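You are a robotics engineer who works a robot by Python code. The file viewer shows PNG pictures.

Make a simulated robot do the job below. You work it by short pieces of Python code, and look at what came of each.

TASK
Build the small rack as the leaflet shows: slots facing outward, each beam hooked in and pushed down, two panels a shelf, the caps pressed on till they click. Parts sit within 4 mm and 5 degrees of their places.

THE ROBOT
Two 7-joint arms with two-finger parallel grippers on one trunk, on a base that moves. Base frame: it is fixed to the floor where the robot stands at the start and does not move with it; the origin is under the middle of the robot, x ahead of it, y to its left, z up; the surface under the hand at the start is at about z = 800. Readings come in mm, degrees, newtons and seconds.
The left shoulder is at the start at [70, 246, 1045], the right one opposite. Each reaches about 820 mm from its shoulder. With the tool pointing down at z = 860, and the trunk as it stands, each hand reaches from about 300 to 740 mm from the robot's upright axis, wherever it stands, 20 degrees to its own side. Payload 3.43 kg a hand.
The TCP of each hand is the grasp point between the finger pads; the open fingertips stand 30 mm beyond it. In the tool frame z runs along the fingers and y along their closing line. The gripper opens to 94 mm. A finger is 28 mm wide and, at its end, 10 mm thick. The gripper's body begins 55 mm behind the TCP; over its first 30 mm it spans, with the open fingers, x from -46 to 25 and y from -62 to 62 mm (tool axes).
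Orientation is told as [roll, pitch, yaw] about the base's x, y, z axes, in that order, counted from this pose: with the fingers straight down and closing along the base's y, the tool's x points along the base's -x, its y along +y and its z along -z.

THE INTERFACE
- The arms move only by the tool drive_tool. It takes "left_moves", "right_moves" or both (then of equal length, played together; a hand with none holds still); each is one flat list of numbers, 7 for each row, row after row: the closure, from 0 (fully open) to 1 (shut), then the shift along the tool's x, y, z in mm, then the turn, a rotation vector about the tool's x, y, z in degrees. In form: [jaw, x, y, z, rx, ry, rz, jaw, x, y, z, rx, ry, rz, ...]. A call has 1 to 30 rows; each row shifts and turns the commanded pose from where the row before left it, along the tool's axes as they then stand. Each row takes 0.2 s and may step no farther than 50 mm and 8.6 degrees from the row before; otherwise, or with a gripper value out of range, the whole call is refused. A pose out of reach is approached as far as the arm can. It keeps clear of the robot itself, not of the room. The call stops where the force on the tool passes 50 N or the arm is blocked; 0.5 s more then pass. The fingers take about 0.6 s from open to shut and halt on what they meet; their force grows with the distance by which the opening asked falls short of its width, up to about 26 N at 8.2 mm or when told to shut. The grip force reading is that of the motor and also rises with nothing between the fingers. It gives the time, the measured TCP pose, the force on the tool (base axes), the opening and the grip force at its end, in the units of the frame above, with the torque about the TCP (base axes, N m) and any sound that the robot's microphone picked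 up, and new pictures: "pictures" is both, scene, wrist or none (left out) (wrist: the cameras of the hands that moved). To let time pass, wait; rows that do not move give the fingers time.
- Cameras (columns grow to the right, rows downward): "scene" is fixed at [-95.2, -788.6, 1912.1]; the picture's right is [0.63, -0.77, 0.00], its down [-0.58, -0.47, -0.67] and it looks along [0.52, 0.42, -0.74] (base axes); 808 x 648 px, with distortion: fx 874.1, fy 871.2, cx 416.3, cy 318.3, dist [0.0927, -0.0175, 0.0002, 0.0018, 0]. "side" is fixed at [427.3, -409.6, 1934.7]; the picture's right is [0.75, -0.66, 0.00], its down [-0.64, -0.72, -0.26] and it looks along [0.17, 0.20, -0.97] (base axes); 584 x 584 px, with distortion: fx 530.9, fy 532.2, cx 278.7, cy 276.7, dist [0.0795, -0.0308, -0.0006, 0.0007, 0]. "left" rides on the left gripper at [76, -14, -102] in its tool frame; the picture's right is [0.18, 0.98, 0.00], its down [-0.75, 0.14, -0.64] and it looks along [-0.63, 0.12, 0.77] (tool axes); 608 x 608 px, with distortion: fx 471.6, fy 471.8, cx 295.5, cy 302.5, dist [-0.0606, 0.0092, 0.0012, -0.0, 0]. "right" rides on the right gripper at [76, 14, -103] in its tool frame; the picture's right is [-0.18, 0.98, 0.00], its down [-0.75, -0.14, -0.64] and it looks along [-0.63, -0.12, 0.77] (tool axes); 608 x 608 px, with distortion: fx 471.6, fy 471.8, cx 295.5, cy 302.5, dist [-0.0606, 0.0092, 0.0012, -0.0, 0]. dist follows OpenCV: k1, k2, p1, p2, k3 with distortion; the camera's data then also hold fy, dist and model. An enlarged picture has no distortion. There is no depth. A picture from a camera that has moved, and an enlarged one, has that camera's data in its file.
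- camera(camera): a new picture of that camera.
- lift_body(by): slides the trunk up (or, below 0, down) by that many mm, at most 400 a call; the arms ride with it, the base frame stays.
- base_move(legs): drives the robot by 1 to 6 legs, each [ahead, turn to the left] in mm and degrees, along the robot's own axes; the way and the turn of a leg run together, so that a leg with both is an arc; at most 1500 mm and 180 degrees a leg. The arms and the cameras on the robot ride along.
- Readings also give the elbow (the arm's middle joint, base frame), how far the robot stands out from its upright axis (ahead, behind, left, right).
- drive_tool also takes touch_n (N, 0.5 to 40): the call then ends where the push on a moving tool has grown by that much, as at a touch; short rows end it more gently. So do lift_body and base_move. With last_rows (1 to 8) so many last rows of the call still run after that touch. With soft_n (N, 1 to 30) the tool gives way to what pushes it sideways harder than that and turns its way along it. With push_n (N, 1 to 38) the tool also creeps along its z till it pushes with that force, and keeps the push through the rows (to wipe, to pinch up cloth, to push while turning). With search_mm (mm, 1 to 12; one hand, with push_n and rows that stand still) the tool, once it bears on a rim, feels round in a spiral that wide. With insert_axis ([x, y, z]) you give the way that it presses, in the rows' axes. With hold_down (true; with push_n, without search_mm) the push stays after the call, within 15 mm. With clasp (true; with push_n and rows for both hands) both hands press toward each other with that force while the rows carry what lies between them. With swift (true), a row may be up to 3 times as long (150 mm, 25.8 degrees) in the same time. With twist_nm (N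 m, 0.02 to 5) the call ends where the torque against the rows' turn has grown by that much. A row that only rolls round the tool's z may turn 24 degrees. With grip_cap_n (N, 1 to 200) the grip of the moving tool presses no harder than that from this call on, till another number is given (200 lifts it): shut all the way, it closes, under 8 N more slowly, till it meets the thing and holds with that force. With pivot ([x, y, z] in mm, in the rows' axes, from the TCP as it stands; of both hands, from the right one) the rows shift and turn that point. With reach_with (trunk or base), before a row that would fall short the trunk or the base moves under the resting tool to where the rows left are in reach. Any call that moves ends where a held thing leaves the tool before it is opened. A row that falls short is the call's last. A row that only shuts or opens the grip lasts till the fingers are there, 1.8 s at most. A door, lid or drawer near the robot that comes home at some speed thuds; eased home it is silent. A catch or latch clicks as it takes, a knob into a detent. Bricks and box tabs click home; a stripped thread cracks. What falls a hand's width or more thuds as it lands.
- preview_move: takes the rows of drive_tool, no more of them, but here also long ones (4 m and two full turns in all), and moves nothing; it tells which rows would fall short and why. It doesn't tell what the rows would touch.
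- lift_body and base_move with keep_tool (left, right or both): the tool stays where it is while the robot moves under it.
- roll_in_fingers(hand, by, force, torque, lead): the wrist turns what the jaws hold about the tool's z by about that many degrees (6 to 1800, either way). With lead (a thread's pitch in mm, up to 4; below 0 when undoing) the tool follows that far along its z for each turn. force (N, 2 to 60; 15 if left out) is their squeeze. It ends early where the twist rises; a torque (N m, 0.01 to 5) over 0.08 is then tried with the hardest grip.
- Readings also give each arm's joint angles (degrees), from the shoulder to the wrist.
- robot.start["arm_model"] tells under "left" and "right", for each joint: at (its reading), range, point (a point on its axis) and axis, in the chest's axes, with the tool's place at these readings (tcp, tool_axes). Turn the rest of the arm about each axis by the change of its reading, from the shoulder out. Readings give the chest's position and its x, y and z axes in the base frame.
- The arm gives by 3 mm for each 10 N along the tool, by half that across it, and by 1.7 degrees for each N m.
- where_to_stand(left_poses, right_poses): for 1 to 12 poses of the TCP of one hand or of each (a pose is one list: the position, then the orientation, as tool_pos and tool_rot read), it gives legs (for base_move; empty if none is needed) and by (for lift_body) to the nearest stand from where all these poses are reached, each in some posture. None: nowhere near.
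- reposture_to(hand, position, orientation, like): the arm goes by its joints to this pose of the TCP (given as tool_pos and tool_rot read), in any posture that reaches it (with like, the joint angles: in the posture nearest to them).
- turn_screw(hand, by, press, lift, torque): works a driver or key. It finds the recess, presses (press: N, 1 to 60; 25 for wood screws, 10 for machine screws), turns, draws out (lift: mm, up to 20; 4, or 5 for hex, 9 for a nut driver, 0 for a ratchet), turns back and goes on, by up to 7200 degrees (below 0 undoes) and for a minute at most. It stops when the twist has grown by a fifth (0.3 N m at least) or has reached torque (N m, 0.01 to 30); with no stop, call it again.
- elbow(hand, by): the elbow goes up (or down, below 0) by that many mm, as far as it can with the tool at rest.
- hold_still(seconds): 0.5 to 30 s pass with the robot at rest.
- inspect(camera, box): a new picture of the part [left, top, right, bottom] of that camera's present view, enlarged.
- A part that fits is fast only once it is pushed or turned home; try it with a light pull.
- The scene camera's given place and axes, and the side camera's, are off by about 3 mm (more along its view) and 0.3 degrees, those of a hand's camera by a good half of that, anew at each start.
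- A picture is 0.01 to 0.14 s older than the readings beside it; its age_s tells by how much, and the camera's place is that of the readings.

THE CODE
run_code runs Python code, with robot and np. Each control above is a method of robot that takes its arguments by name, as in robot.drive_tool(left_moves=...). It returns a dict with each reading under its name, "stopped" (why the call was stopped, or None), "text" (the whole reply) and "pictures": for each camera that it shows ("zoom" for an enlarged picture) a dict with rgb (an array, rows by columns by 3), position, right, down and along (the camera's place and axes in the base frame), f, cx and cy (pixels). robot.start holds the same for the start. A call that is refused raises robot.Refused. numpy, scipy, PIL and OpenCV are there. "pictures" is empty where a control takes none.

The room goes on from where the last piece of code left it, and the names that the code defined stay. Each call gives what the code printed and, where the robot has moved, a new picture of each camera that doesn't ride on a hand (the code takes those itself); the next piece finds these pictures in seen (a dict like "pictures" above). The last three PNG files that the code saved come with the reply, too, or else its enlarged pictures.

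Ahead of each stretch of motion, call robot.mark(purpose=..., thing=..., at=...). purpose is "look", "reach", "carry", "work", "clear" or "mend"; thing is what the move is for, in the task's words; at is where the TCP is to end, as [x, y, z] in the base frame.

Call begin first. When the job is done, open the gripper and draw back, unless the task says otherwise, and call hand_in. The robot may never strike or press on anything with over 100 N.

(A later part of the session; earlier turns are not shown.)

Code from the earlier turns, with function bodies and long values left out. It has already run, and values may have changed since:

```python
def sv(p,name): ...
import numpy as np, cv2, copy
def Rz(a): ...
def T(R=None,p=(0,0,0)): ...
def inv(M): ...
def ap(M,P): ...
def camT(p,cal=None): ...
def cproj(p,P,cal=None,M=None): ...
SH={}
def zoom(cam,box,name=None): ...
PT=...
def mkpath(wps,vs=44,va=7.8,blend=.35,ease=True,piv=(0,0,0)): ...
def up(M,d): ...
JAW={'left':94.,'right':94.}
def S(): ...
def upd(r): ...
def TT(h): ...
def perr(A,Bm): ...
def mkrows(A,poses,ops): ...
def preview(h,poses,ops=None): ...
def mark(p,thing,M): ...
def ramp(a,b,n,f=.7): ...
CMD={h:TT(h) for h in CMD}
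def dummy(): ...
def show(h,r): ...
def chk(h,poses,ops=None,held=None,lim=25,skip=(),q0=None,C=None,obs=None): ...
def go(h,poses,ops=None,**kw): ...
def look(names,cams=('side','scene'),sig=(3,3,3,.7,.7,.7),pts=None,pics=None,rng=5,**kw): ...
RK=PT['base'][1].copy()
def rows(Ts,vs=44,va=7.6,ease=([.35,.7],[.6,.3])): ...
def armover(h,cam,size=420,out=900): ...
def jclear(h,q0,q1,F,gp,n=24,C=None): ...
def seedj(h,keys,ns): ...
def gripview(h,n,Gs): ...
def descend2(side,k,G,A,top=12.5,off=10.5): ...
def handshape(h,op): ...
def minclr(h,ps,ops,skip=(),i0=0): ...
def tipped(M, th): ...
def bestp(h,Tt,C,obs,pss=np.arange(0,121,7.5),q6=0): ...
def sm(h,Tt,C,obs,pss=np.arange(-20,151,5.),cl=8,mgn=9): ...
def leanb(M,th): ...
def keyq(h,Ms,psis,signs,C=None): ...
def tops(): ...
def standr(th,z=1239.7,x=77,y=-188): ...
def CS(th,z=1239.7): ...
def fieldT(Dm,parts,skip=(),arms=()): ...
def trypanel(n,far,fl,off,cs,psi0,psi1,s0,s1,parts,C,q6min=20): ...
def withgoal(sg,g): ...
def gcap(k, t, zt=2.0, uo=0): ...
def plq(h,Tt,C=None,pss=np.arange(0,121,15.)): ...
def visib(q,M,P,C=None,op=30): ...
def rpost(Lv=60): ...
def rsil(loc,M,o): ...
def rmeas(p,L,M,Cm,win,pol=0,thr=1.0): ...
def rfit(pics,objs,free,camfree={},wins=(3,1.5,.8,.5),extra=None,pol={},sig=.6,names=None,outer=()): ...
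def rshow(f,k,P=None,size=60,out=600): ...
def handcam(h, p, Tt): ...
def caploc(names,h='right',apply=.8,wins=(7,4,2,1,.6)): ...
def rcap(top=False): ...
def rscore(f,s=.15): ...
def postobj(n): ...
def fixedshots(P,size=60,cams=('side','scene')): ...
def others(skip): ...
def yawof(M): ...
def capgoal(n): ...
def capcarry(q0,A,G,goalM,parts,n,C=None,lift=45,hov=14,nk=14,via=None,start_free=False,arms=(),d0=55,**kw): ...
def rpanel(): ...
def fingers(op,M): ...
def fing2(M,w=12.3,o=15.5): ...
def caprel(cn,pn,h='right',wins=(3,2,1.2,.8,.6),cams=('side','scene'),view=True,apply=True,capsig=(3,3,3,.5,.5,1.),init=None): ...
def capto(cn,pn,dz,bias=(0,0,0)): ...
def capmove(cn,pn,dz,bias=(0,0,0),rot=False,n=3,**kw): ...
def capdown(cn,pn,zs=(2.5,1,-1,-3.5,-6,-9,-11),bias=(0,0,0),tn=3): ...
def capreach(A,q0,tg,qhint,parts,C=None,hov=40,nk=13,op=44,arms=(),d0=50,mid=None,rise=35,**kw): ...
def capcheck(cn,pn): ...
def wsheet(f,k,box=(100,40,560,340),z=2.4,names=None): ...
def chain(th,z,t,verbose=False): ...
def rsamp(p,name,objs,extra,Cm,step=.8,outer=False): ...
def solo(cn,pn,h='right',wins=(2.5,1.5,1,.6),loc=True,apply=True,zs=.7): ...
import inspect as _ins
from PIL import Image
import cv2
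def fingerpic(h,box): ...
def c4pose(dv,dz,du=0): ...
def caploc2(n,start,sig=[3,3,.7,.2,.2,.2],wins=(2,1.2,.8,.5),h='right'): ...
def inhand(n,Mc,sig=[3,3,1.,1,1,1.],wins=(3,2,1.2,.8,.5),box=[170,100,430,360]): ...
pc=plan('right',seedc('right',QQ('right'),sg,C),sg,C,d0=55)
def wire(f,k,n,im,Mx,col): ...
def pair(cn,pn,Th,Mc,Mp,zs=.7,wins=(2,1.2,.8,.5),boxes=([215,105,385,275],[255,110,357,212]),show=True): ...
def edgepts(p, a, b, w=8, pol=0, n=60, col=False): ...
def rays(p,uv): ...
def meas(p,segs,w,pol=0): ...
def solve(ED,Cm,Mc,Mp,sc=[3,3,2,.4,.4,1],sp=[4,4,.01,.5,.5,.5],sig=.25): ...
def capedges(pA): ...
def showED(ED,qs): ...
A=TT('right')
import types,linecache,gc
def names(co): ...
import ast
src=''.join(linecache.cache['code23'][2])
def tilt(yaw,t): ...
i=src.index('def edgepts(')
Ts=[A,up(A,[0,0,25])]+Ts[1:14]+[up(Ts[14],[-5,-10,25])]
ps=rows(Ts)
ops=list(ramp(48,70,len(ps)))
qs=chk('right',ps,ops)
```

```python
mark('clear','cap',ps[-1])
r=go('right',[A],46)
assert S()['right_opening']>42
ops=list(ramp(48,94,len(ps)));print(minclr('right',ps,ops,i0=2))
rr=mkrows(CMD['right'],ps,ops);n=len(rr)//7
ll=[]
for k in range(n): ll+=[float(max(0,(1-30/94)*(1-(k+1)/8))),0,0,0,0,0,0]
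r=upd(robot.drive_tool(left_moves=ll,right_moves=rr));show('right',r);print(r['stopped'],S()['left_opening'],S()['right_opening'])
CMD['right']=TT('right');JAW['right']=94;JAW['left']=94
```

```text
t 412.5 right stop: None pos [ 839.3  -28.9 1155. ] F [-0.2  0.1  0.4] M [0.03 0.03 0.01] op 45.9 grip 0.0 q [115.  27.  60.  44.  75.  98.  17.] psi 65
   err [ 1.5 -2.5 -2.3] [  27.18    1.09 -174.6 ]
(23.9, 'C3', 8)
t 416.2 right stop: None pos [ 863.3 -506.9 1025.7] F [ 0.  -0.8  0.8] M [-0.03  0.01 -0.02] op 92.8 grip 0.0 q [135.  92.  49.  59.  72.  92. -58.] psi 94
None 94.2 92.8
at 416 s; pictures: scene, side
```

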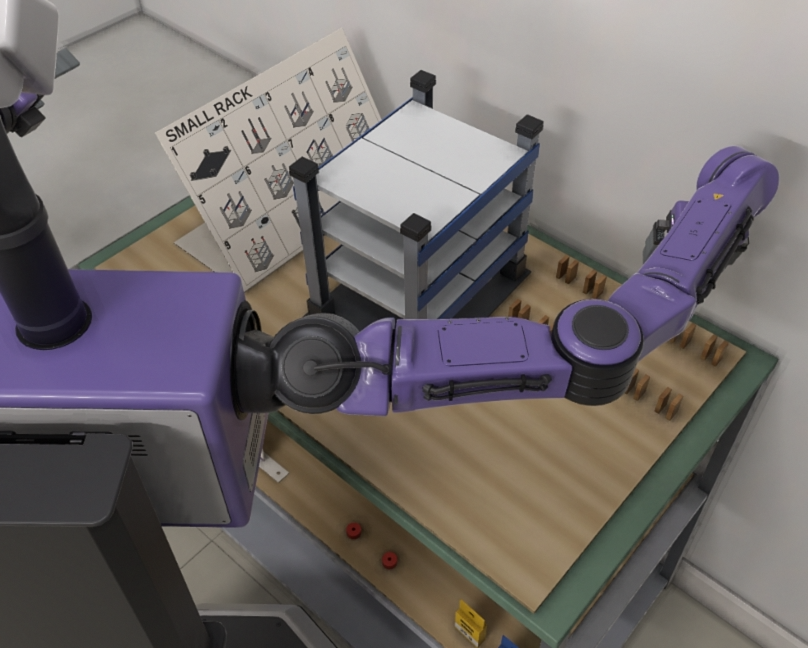

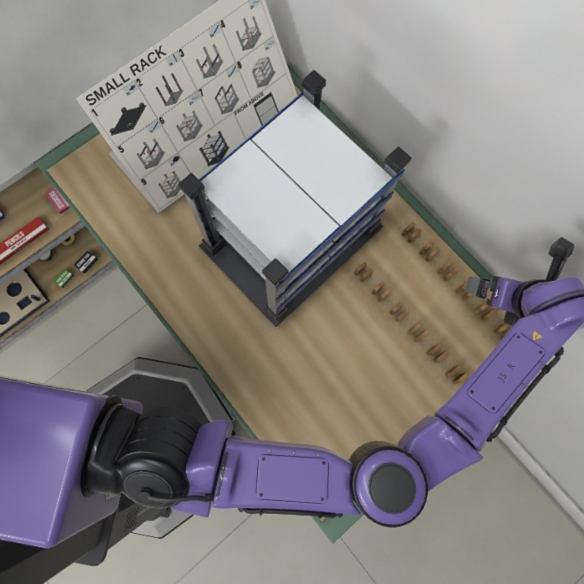

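```python
R0=np.diag([-1.,1,-1]);print(np.round(perr(TT('right'),ps[-1])[1],2));CMD['right']=TT('right')
ims=[]
for cn,pn in[('C1','P4'),('C2','P1'),('C3','P2'),('C4','P3')]:
    ims.append(np.vstack(capcheck(cn,pn)))
sv(np.hstack(ims),'a.png')
p=zoom('scene',[270,55,570,355]);p2=zoom('side',[160,55,440,335])
sv(np.hstack([cv2.resize(p['rgb'],(1000,int(1000*p['rgb'].shape[0]/p['rgb'].shape[1]))) if False else np.array(Image.fromarray(p['rgb']).resize((int(820*p['rgb'].shape[1]/p['rgb'].shape[0]),820),Image.LANCZOS)),np.array(Image.fromarray(p2['rgb']).resize((820,820),Image.LANCZOS))]),'b.png');dummy()
```

```text
[-0.1  0.  -0.4]
C1 C1/side:241/0.05 P4/side:158/0.10 C1/scene:259/0.03 P4/scene:179/0.05 cap-post [-0.58 -0.68 -8.46] tilt [0.2 0.4] yaw -0.46 in rack [-140.1  100.5  307.5]
C2 C2/side:241/0.04 P1/side:48/0.08 C2/scene:261/0.04 P1/scene:82/0.06 cap-post [-0.37 -0.43 -9.48] tilt [0.2 0. ] yaw -0.07 in rack [-140.  -100.2  307.3]
C3 C3/side:248/0.03 P2/side:66/0.10 C3/scene:262/0.03 P2/scene:53/0.07 cap-post [-1.94 -1.22 -8.56] tilt [0.1 0.3] yaw -0.81 in rack [ 140.  -100.1  307.2]
C4 C4/side:229/0.04 P3/side:118/0.06 C4/scene:251/0.02 P3/scene:112/0.02 cap-post [-0.13 -0.21 -8.69] tilt [-0.1  0.1] yaw -0.38 in rack [139.9  99.8 307.1]
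at 416 s; pictures: a.png, b.png, z.png
```

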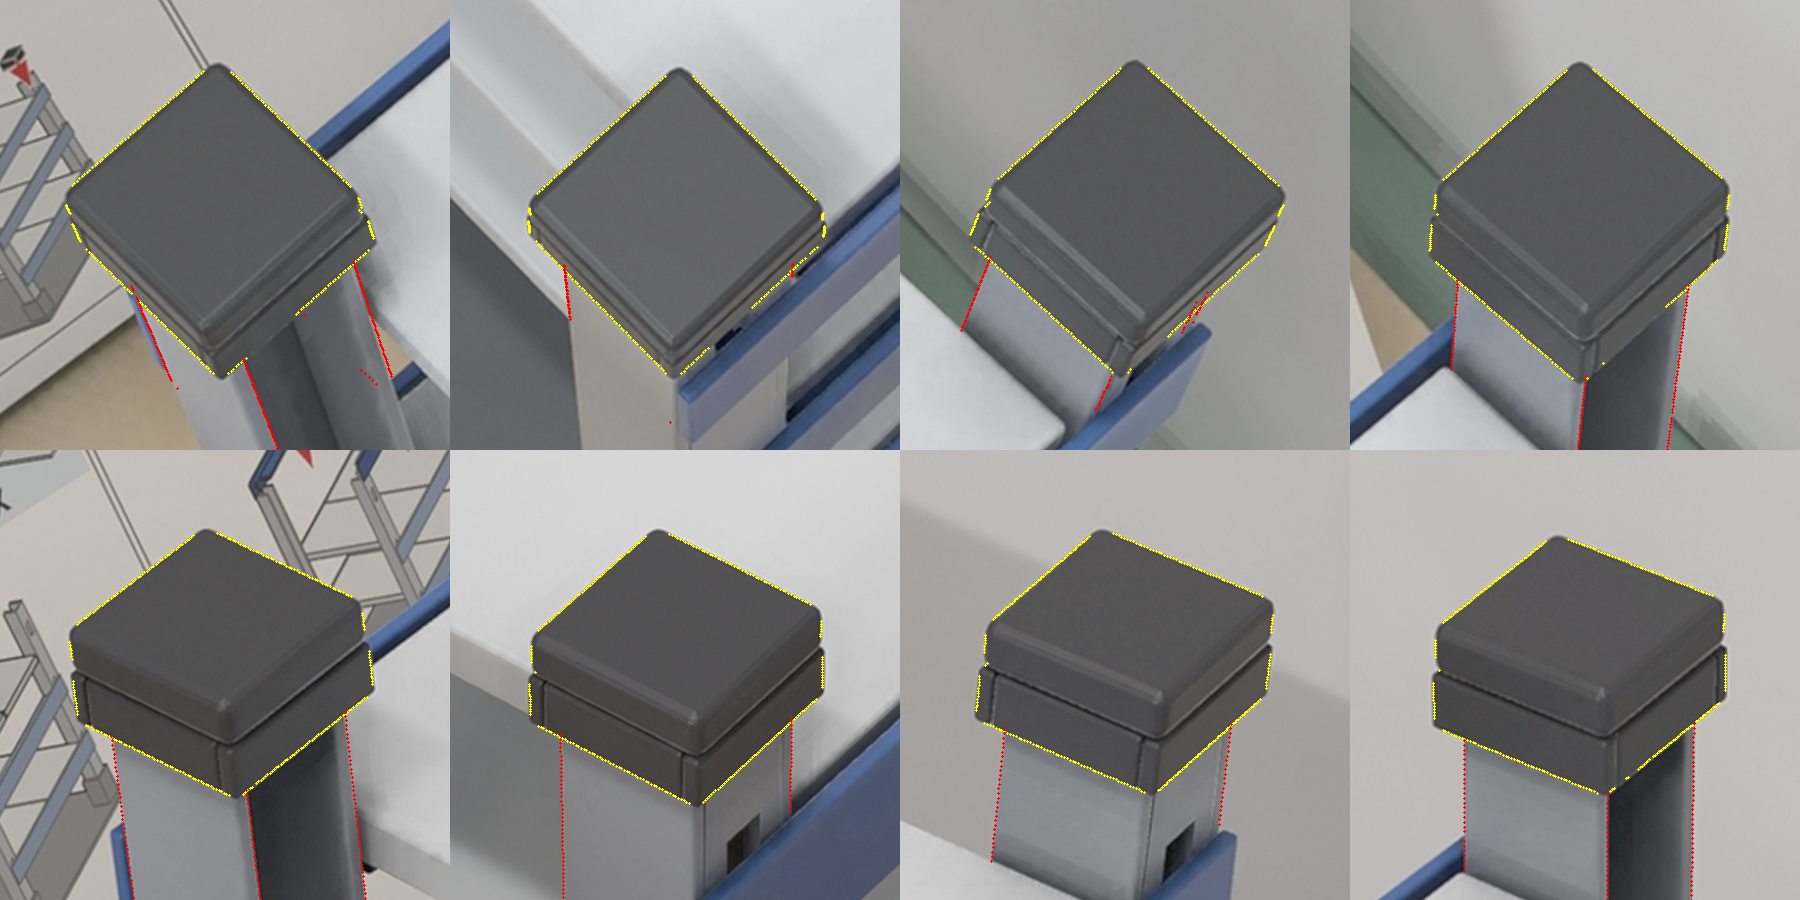

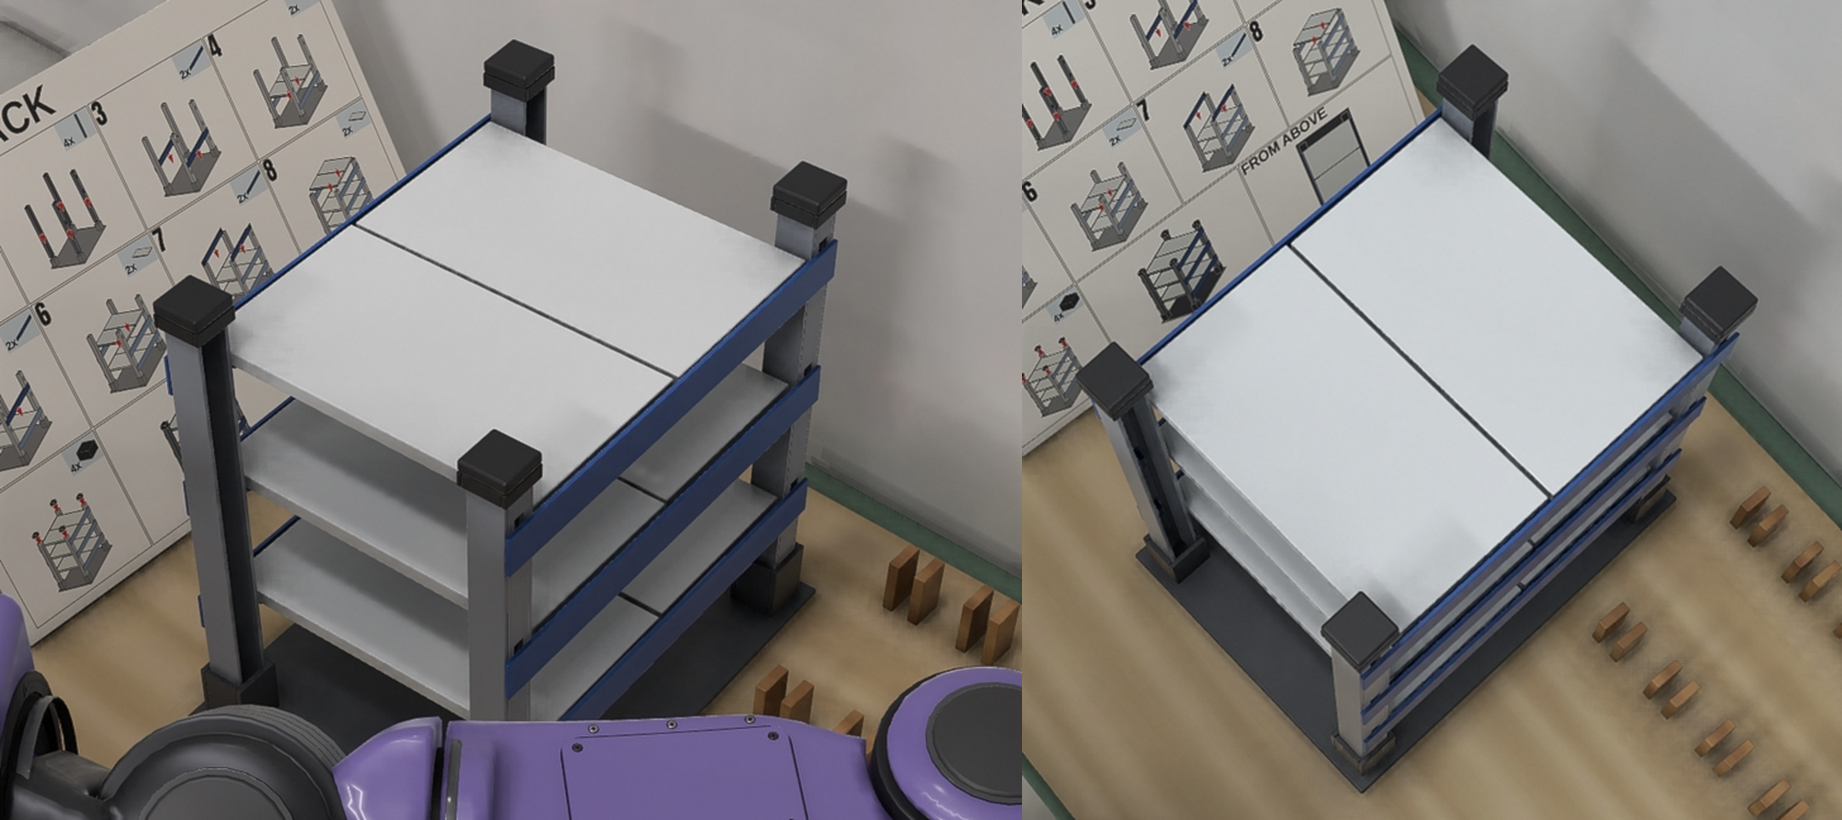

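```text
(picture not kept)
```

```python
nm=['base']+['P%d'%k for k in range(1,5)]+['B%d'%k for k in range(1,7)]+['A%d'%k for k in range(1,7)]
old={n:PT[n][1].copy() for n in nm}
try:
    ff=look(nm,sig=(2,2,1.5,.5,.5,.5),rng=3)
    ob=ff['ob'] if isinstance(ff,dict) and 'ob' in ff else None
    print(type(ff),ff.keys() if isinstance(ff,dict) else '')
except Exception as e:
    import traceback;traceback.print_exc();ob=None
for n in nm:
    M=(ob[n][1] if ob and n in ob else PT[n][1]);R=inv(RK)@M
    print(n,np.round(R[:3,3],1),'tilt',round(float(np.degrees(np.arccos(np.abs(R[2,:3]).max()))),1),'yaw',round(float((yawof(R)+45)%90-45),1),'moved',np.round(np.linalg.norm(M[:3,3]-old[n][:3,3]),1))
```

```text
base moved [0.02 0.09 0.26] [0.26 0.08 0.05] sd  [0.12 0.11 0.33 0.13 0.12 0.03]  scene:238/0.10 side:982/0.26 alts [(86.0, 0.0), (86.0, 0.2), (86.0, 0.2), (85.5, 0.1), (84.4, 0.5), (84.3, 0.4)]
P1 moved [-0.18  0.03  0.5 ] [ 0.04 -0.   -0.02] sd  [0.48 0.45 0.61 0.12 0.15 0.36]  scene:832/0.16 side:634/0.14 alts [(43.7, 0.0), (42.1, 0.6), (42.1, 0.6), (42.1, 0.6), (42.0, 0.7), (41.4, 1.2)]
P2 moved [-0.22  0.   -0.1 ] [-0.06  0.07  0.15] sd  [0.67 0.33 0.53 0.11 0.22 0.32]  scene:1093/0.07 side:448/0.17 alts [(45.0, 0.0), (45.0, 0.2), (44.5, 0.2), (44.4, 0.3), (44.1, 0.5), (43.9, 0.2)]
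P3 moved [ 0.19 -0.14 -0.  ] [0.04 0.05 0.03] sd  [1.71 1.64 1.5  0.37 0.4  0.47]  scene:74/0.13 side:116/0.21 alts [(9.8, 0.0), (9.8, 0.0), (9.7, 0.3), (9.7, 0.5), (9.7, 1.8), (9.4, 2.7)]
P4 moved [-0.21 -0.64  2.69] [-0.21  0.09  0.21] sd  [0.3  0.48 1.28 0.15 0.11 0.28]  scene:1281/0.13 side:941/0.15 alts [(35.7, 0.0), (35.6, 0.5), (32.9, 5.7), (32.9, 2.7), (32.9, 2.7), (32.8, 4.4)]
B1 moved [-0.31  0.07 -0.07] [-0.06  0.07  0.02] sd  [0.18 0.13 0.3  0.25 0.13 0.04]  scene:813/0.06 side:796/0.16 alts [(61.1, 0.0), (61.1, 0.0), (61.1, 0.0), (61.1, 0.0), (61.0, 0.1), (60.9, 0.1)]
B2 moved [-0.31 -0.09 -0.03] [0.4  0.09 0.03] sd  [0.2  0.12 0.24 0.22 0.09 0.03]  scene:1518/0.08 side:833/0.11 alts [(70.1, 0.0), (69.3, 0.3), (69.2, 0.1), (69.2, 0.1), (69.2, 0.1), (69.2, 0.1)]
B3 moved [-0.2   0.51  0.34] [-0.08  0.16  0.08] sd  [0.21 0.89 0.87 0.47 0.35 0.34]  scene:101/0.04 side:56/0.17 alts [(32.1, 0.0), (31.8, 0.4), (31.8, 0.7), (29.6, 0.6), (29.5, 0.6), (28.8, 1.4)]
B4 moved [-0.13 -0.13  0.31] [-0.02  0.14 -0.1 ] sd  [0.25 0.84 0.83 0.47 0.35 0.32]  scene:150/0.04 side:47/0.16 alts [(33.6, 0.0), (33.4, 0.1), (33.3, 0.9), (32.3, 0.7), (32.1, 0.2), (31.6, 0.4)]
B5 moved [-0.35 -0.38 -0.21] [0.05 0.04 0.02] sd  [0.21 0.16 0.66 0.29 0.25 0.04]  scene:443/0.11 side:695/0.16 alts [(52.7, 0.0), (52.7, 0.3), (52.7, 0.2), (52.7, 0.2), (47.5, 1.0), (47.5, 1.3)]
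B6 moved [-0.06  0.06  0.01] [ 0.05 -0.01 -0.16] sd  [0.24 0.26 0.36 0.45 0.19 0.13]  scene:560/0.12 side:457/0.14 alts [(43.9, 0.0), (43.7, 0.3), (43.6, 0.2), (41.2, 0.2), (40.8, 0.2), (39.9, 1.0)]
A1 moved [ 0.09 -0.87  0.25] [0.44 0.24 0.08] sd  [0.65 0.32 0.9  0.41 0.28 0.15]  scene:223/0.11 side:98/0.19 alts [(35.2, 0.0), (30.6, 0.9), (30.3, 1.1), (30.0, 1.1), (29.9, 1.4), (29.5, 2.1)]
A2 moved [-3.69 -1.46  1.03] [-0.37 -0.35 -0.35] sd  [0.62 0.22 0.87 0.39 0.29 0.14]  scene:263/0.11 side:204/0.12 alts [(32.7, 0.0), (32.6, 1.5), (32.5, 5.0), (32.0, 1.6), (31.9, 5.3), (31.0, 1.1)]
A3 moved [-1.8  -1.66  2.21] [ 0.03  0.24 -0.01] sd  [0.26 0.15 0.28 0.1  0.2  0.12]  scene:793/0.06 side:320/0.14 alts [(51.0, 0.0), (42.4, 3.8), (42.3, 4.0), (42.1, 3.8), (42.0, 3.7), (42.0, 3.7)]
A4 moved [-0.24 -0.04  0.76] [-0.11 -0.07 -0.03] sd  [0.18 0.16 0.42 0.23 0.39 0.13]  scene:128/0.12 side:393/0.07 alts [(38.2, 0.0), (38.2, 0.0), (38.0, 0.3), (37.9, 0.1), (37.0, 0.5), (35.7, 0.5)]
A5 moved [-0.11  0.22  0.24] [-0.04 -0.05 -0.04] sd  [0.14 0.12 0.19 0.06 0.09 0.07]  scene:1148/0.10 side:766/0.17 alts [(66.3, 0.0), (66.3, 0.0), (66.1, 0.0), (66.0, 0.0), (65.9, 0.0), (65.8, 0.1)]
A6 moved [ 0.18 -0.02  0.1 ] [-0.   -0.13  0.02] sd  [0.19 0.15 0.23 0.08 0.12 0.08]  scene:791/0.16 side:597/0.15 alts [(55.4, 0.0), (55.0, 0.5), (54.9, 0.9), (52.9, 0.1), (52.6, 0.4), (51.7, 0.1)]
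<class 'list'> 
base [0.  0.1 0.3] tilt 0.3 yaw 0.0 moved 0.3
P1 [-140.  -100.1    6.1] tilt 0.0 yaw 0.2 moved 0.5
P2 [ 139.8 -100.1    5.3] tilt 0.1 yaw 0.5 moved 0.2
P3 [139.7 100.    5.3] tilt 0.2 yaw 1.6 moved 0.2
P4 [-140.   100.1    8.2] tilt 0.3 yaw 1.5 moved 2.8
B1 [  -0.8 -112.8  182.1] tilt 2.4 yaw 0.0 moved 0.3
B2 [  -0.5 -112.7  272.1] tilt 0.9 yaw -0.1 moved 0.3
B3 [  0.7 112.9  91.8] tilt 0.4 yaw 0.0 moved 0.6
B4 [  1.5 112.7 182. ] tilt 0.2 yaw -0.1 moved 0.4
B5 [   0.8 -112.7   92. ] tilt 1.7 yaw 0.0 moved 0.6
B6 [  0.1 113.  271.9] tilt 0.3 yaw -0.1 moved 0.1
A1 [ 64.9   0.8 100.1] tilt 0.6 yaw 0.3 moved 0.9
A2 [ 60.   -0.4 191.3] tilt 0.4 yaw -0.4 moved 4.1
A3 [-65.1  -0.8 192.3] tilt 0.3 yaw -0.0 moved 3.3
A4 [-63.7  -0.2 100. ] tilt 0.4 yaw 0.3 moved 0.8
A5 [-64.1   0.4 279.7] tilt 0.3 yaw 0.2 moved 0.3
A6 [ 62.8  -0.5 279.7] tilt 0.5 yaw 0.1 moved 0.2
at 416 s; pictures: z.png
```

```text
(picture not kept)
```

```python
new={n:PT[n][1].copy() for n in nm}
for n in ['A1','A2','A3','A4']: print(n,np.round((inv(RK)@old[n])[:3,3],1))
print(SH['panel'] if 'panel' in SH else SH.keys())
def shot(Pr,size,cam,Ms,out=620):
    Pw=ap(RK,Pr);p=fixedshots(Pw,size,cams=(cam,))[0];Cc=p.get('Cm') if p.get('Cm') is not None else camT(p)
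    u,v=cproj(p,Pw[None],M=Cc)[0];s=out/(size*p['f']/((Pw-Cc[:3,3])@Cc[:3,2]));M=np.array([[s,0,out/2-u*s],[0,s,out/2-v*s]])
    im=cv2.warpAffine((255*(p['rgb']/255.)**.7).astype(np.uint8),M,(out,out),flags=cv2.INTER_CUBIC)
    for n,Mw,col in Ms:
        lo,hi=SH['panel'][0][:2];c=np.array([[x,y,z] for x in(lo[0],hi[0]) for y in(lo[1],hi[1]) for z in(lo[2],hi[2])]);cw=ap(Mw,c);top=cw[np.argsort(-cw[:,2])[:4]]
        for i in range(4):
            for j in range(i+1,4):
                L=np.linalg.norm(top[i]-top[j])
                if L<230:
                    for q in cproj(p,np.linspace(top[i],top[j],int(L/2)),M=Cc)@M[:,:2].T+M[:,2]:cv2.circle(im,(int(round(q[0])),int(round(q[1]))),1,col,-1)
    return im
Ms=[(n,old[n],(255,0,0)) for n in('A2','A3')]+[(n,new[n],(0,200,0)) for n in('A2','A3')]
Ml=[(n,old[n],(255,0,0)) for n in('A1','A4')]
r1=np.hstack([shot(np.array(P_,float),70,'scene',Ms) for P_ in([0,-90,196],[120,-95,196],[-127,40,196])])
r2=np.hstack([shot(np.array(P_,float),70,'scene',Ml) for P_ in([0,-90,106],[120,-95,106],[-127,40,106])])
sv(np.vstack([r1,r2]),'a.png');dummy()
```

```text
A1 [64.8  1.7 99.9]
A2 [ 63.7   1.  190.3]
A3 [-63.3   0.8 190.1]
A4 [-63.4  -0.1  99.2]
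dict_keys(['table', 'wall', 'bench', 'leaf', 'foot', 'hold', 'gus'])
Traceback (most recent call last):
  File "code358", line 19, in <module>
    r1=np.hstack([shot(np.array(P_,float),70,'scene',Ms) for P_ in([0,-90,196],[120,-95,196],[-127,40,196])])
                  ~~~~^^^^^^^^^^^^^^^^^^^^^^^^^^^^^^^^^^
  File "code358", line 10, in shot
    lo,hi=SH['panel'][0][:2];c=np.array([[x,y,z] for x in(lo[0],hi[0]) for y in(lo[1],hi[1]) for z in(lo[2],hi[2])]);cw=ap(Mw,c);top=cw[np.argsort(-cw[:,2])[:4]]
          ~~^^^^^^^^^
KeyError: 'panel'
at 416 s; pictures: 2353_zoom.png
```

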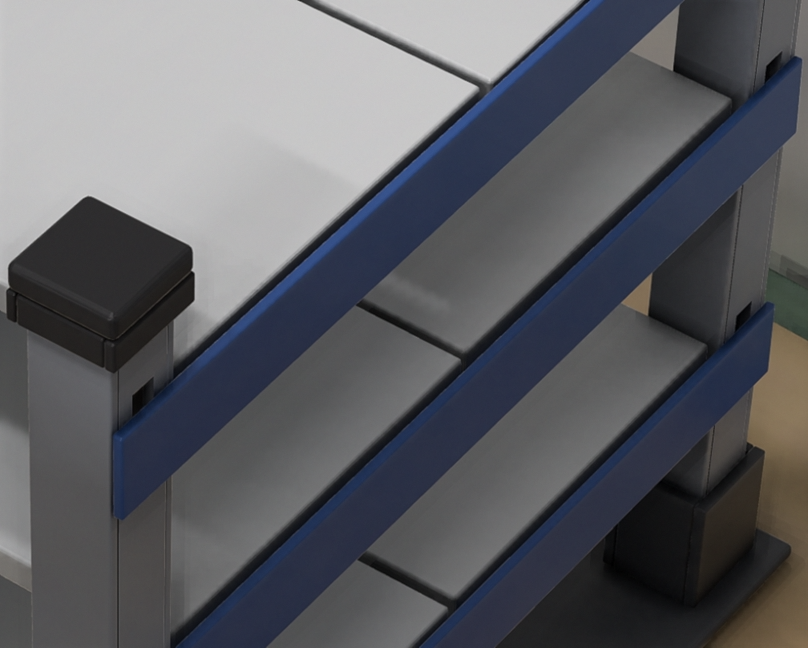

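```python
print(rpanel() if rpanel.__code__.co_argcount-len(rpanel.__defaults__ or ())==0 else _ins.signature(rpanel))
PBX=rpanel()
def shot(Pr,size,cam,Ms,out=620):
    Pw=ap(RK,Pr);p=fixedshots(Pw,size,cams=(cam,))[0];Cc=p.get('Cm') if p.get('Cm') is not None else camT(p)
    u,v=cproj(p,Pw[None],M=Cc)[0];s=out/(size*p['f']/((Pw-Cc[:3,3])@Cc[:3,2]));M=np.array([[s,0,out/2-u*s],[0,s,out/2-v*s]])
    im=cv2.warpAffine((255*(p['rgb']/255.)**.7).astype(np.uint8),M,(out,out),flags=cv2.INTER_CUBIC)
    for n,Mw,col in Ms:
        lo,hi=PBX[0][:2];c=np.array([[x,y,z] for x in(lo[0],hi[0]) for y in(lo[1],hi[1]) for z in(lo[2],hi[2])]);cw=ap(Mw,c);top=cw[np.argsort(-cw[:,2])[:4]]
        for i in range(4):
            for j in range(i+1,4):
                L=np.linalg.norm(top[i]-top[j])
                if L<235:
                    for q in cproj(p,np.linspace(top[i],top[j],int(L/2)),M=Cc)@M[:,:2].T+M[:,2]:cv2.circle(im,(int(round(q[0])),int(round(q[1]))),1,col,-1)
    return im
r1=np.hstack([shot(np.array(P_,float),70,'scene',Ms) for P_ in([0,-90,196],[120,-95,196],[-127,40,196])])
r2=np.hstack([shot(np.array(P_,float),70,'scene',Ml) for P_ in([0,-90,106],[120,-95,106],[-127,40,106])])
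sv(np.vstack([r1,r2]),'a.png');dummy()
```

```text
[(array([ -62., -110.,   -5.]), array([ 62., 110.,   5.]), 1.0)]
at 416 s; pictures: a.png, z.png
```

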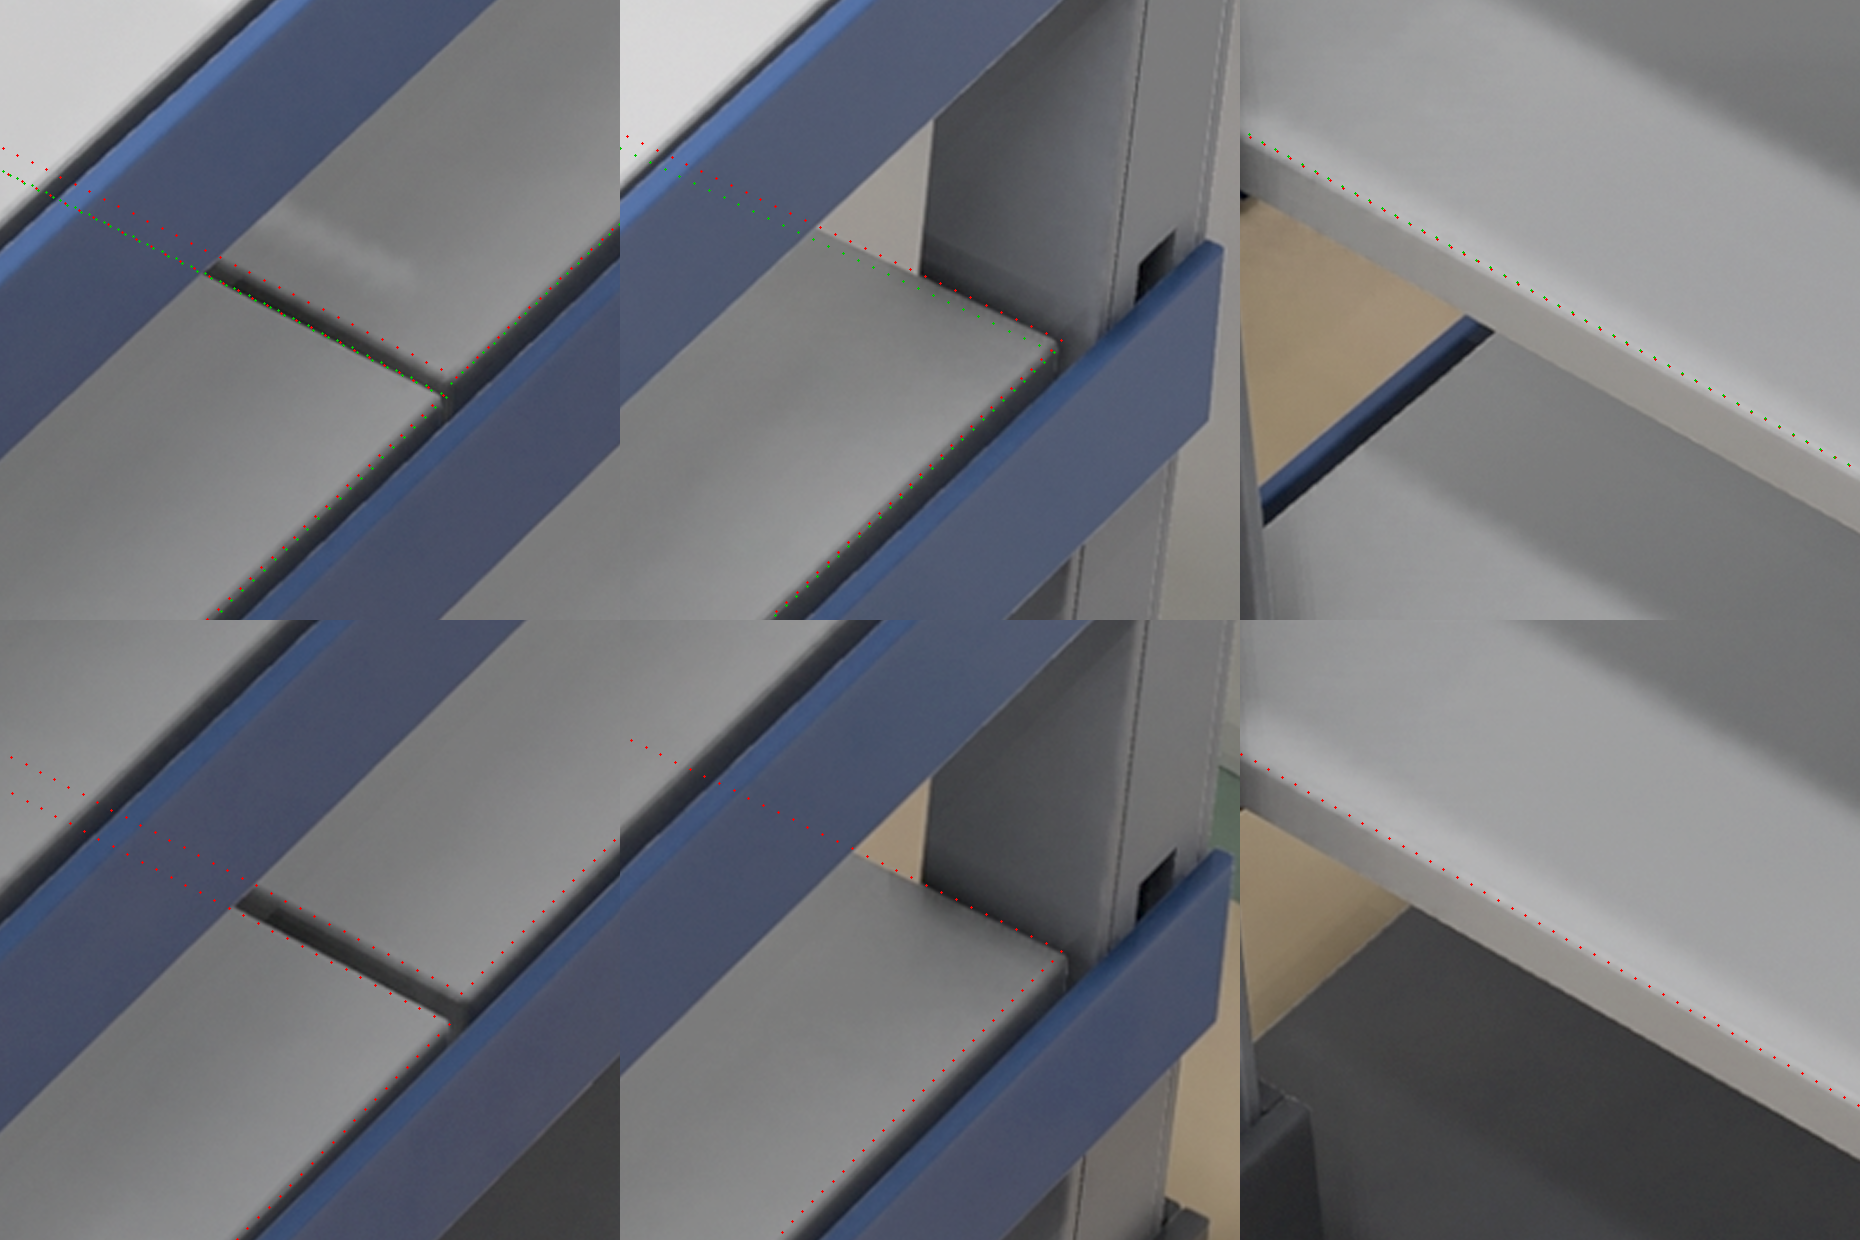

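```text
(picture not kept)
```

Request:
hand_in()

```text
Handed in.
```

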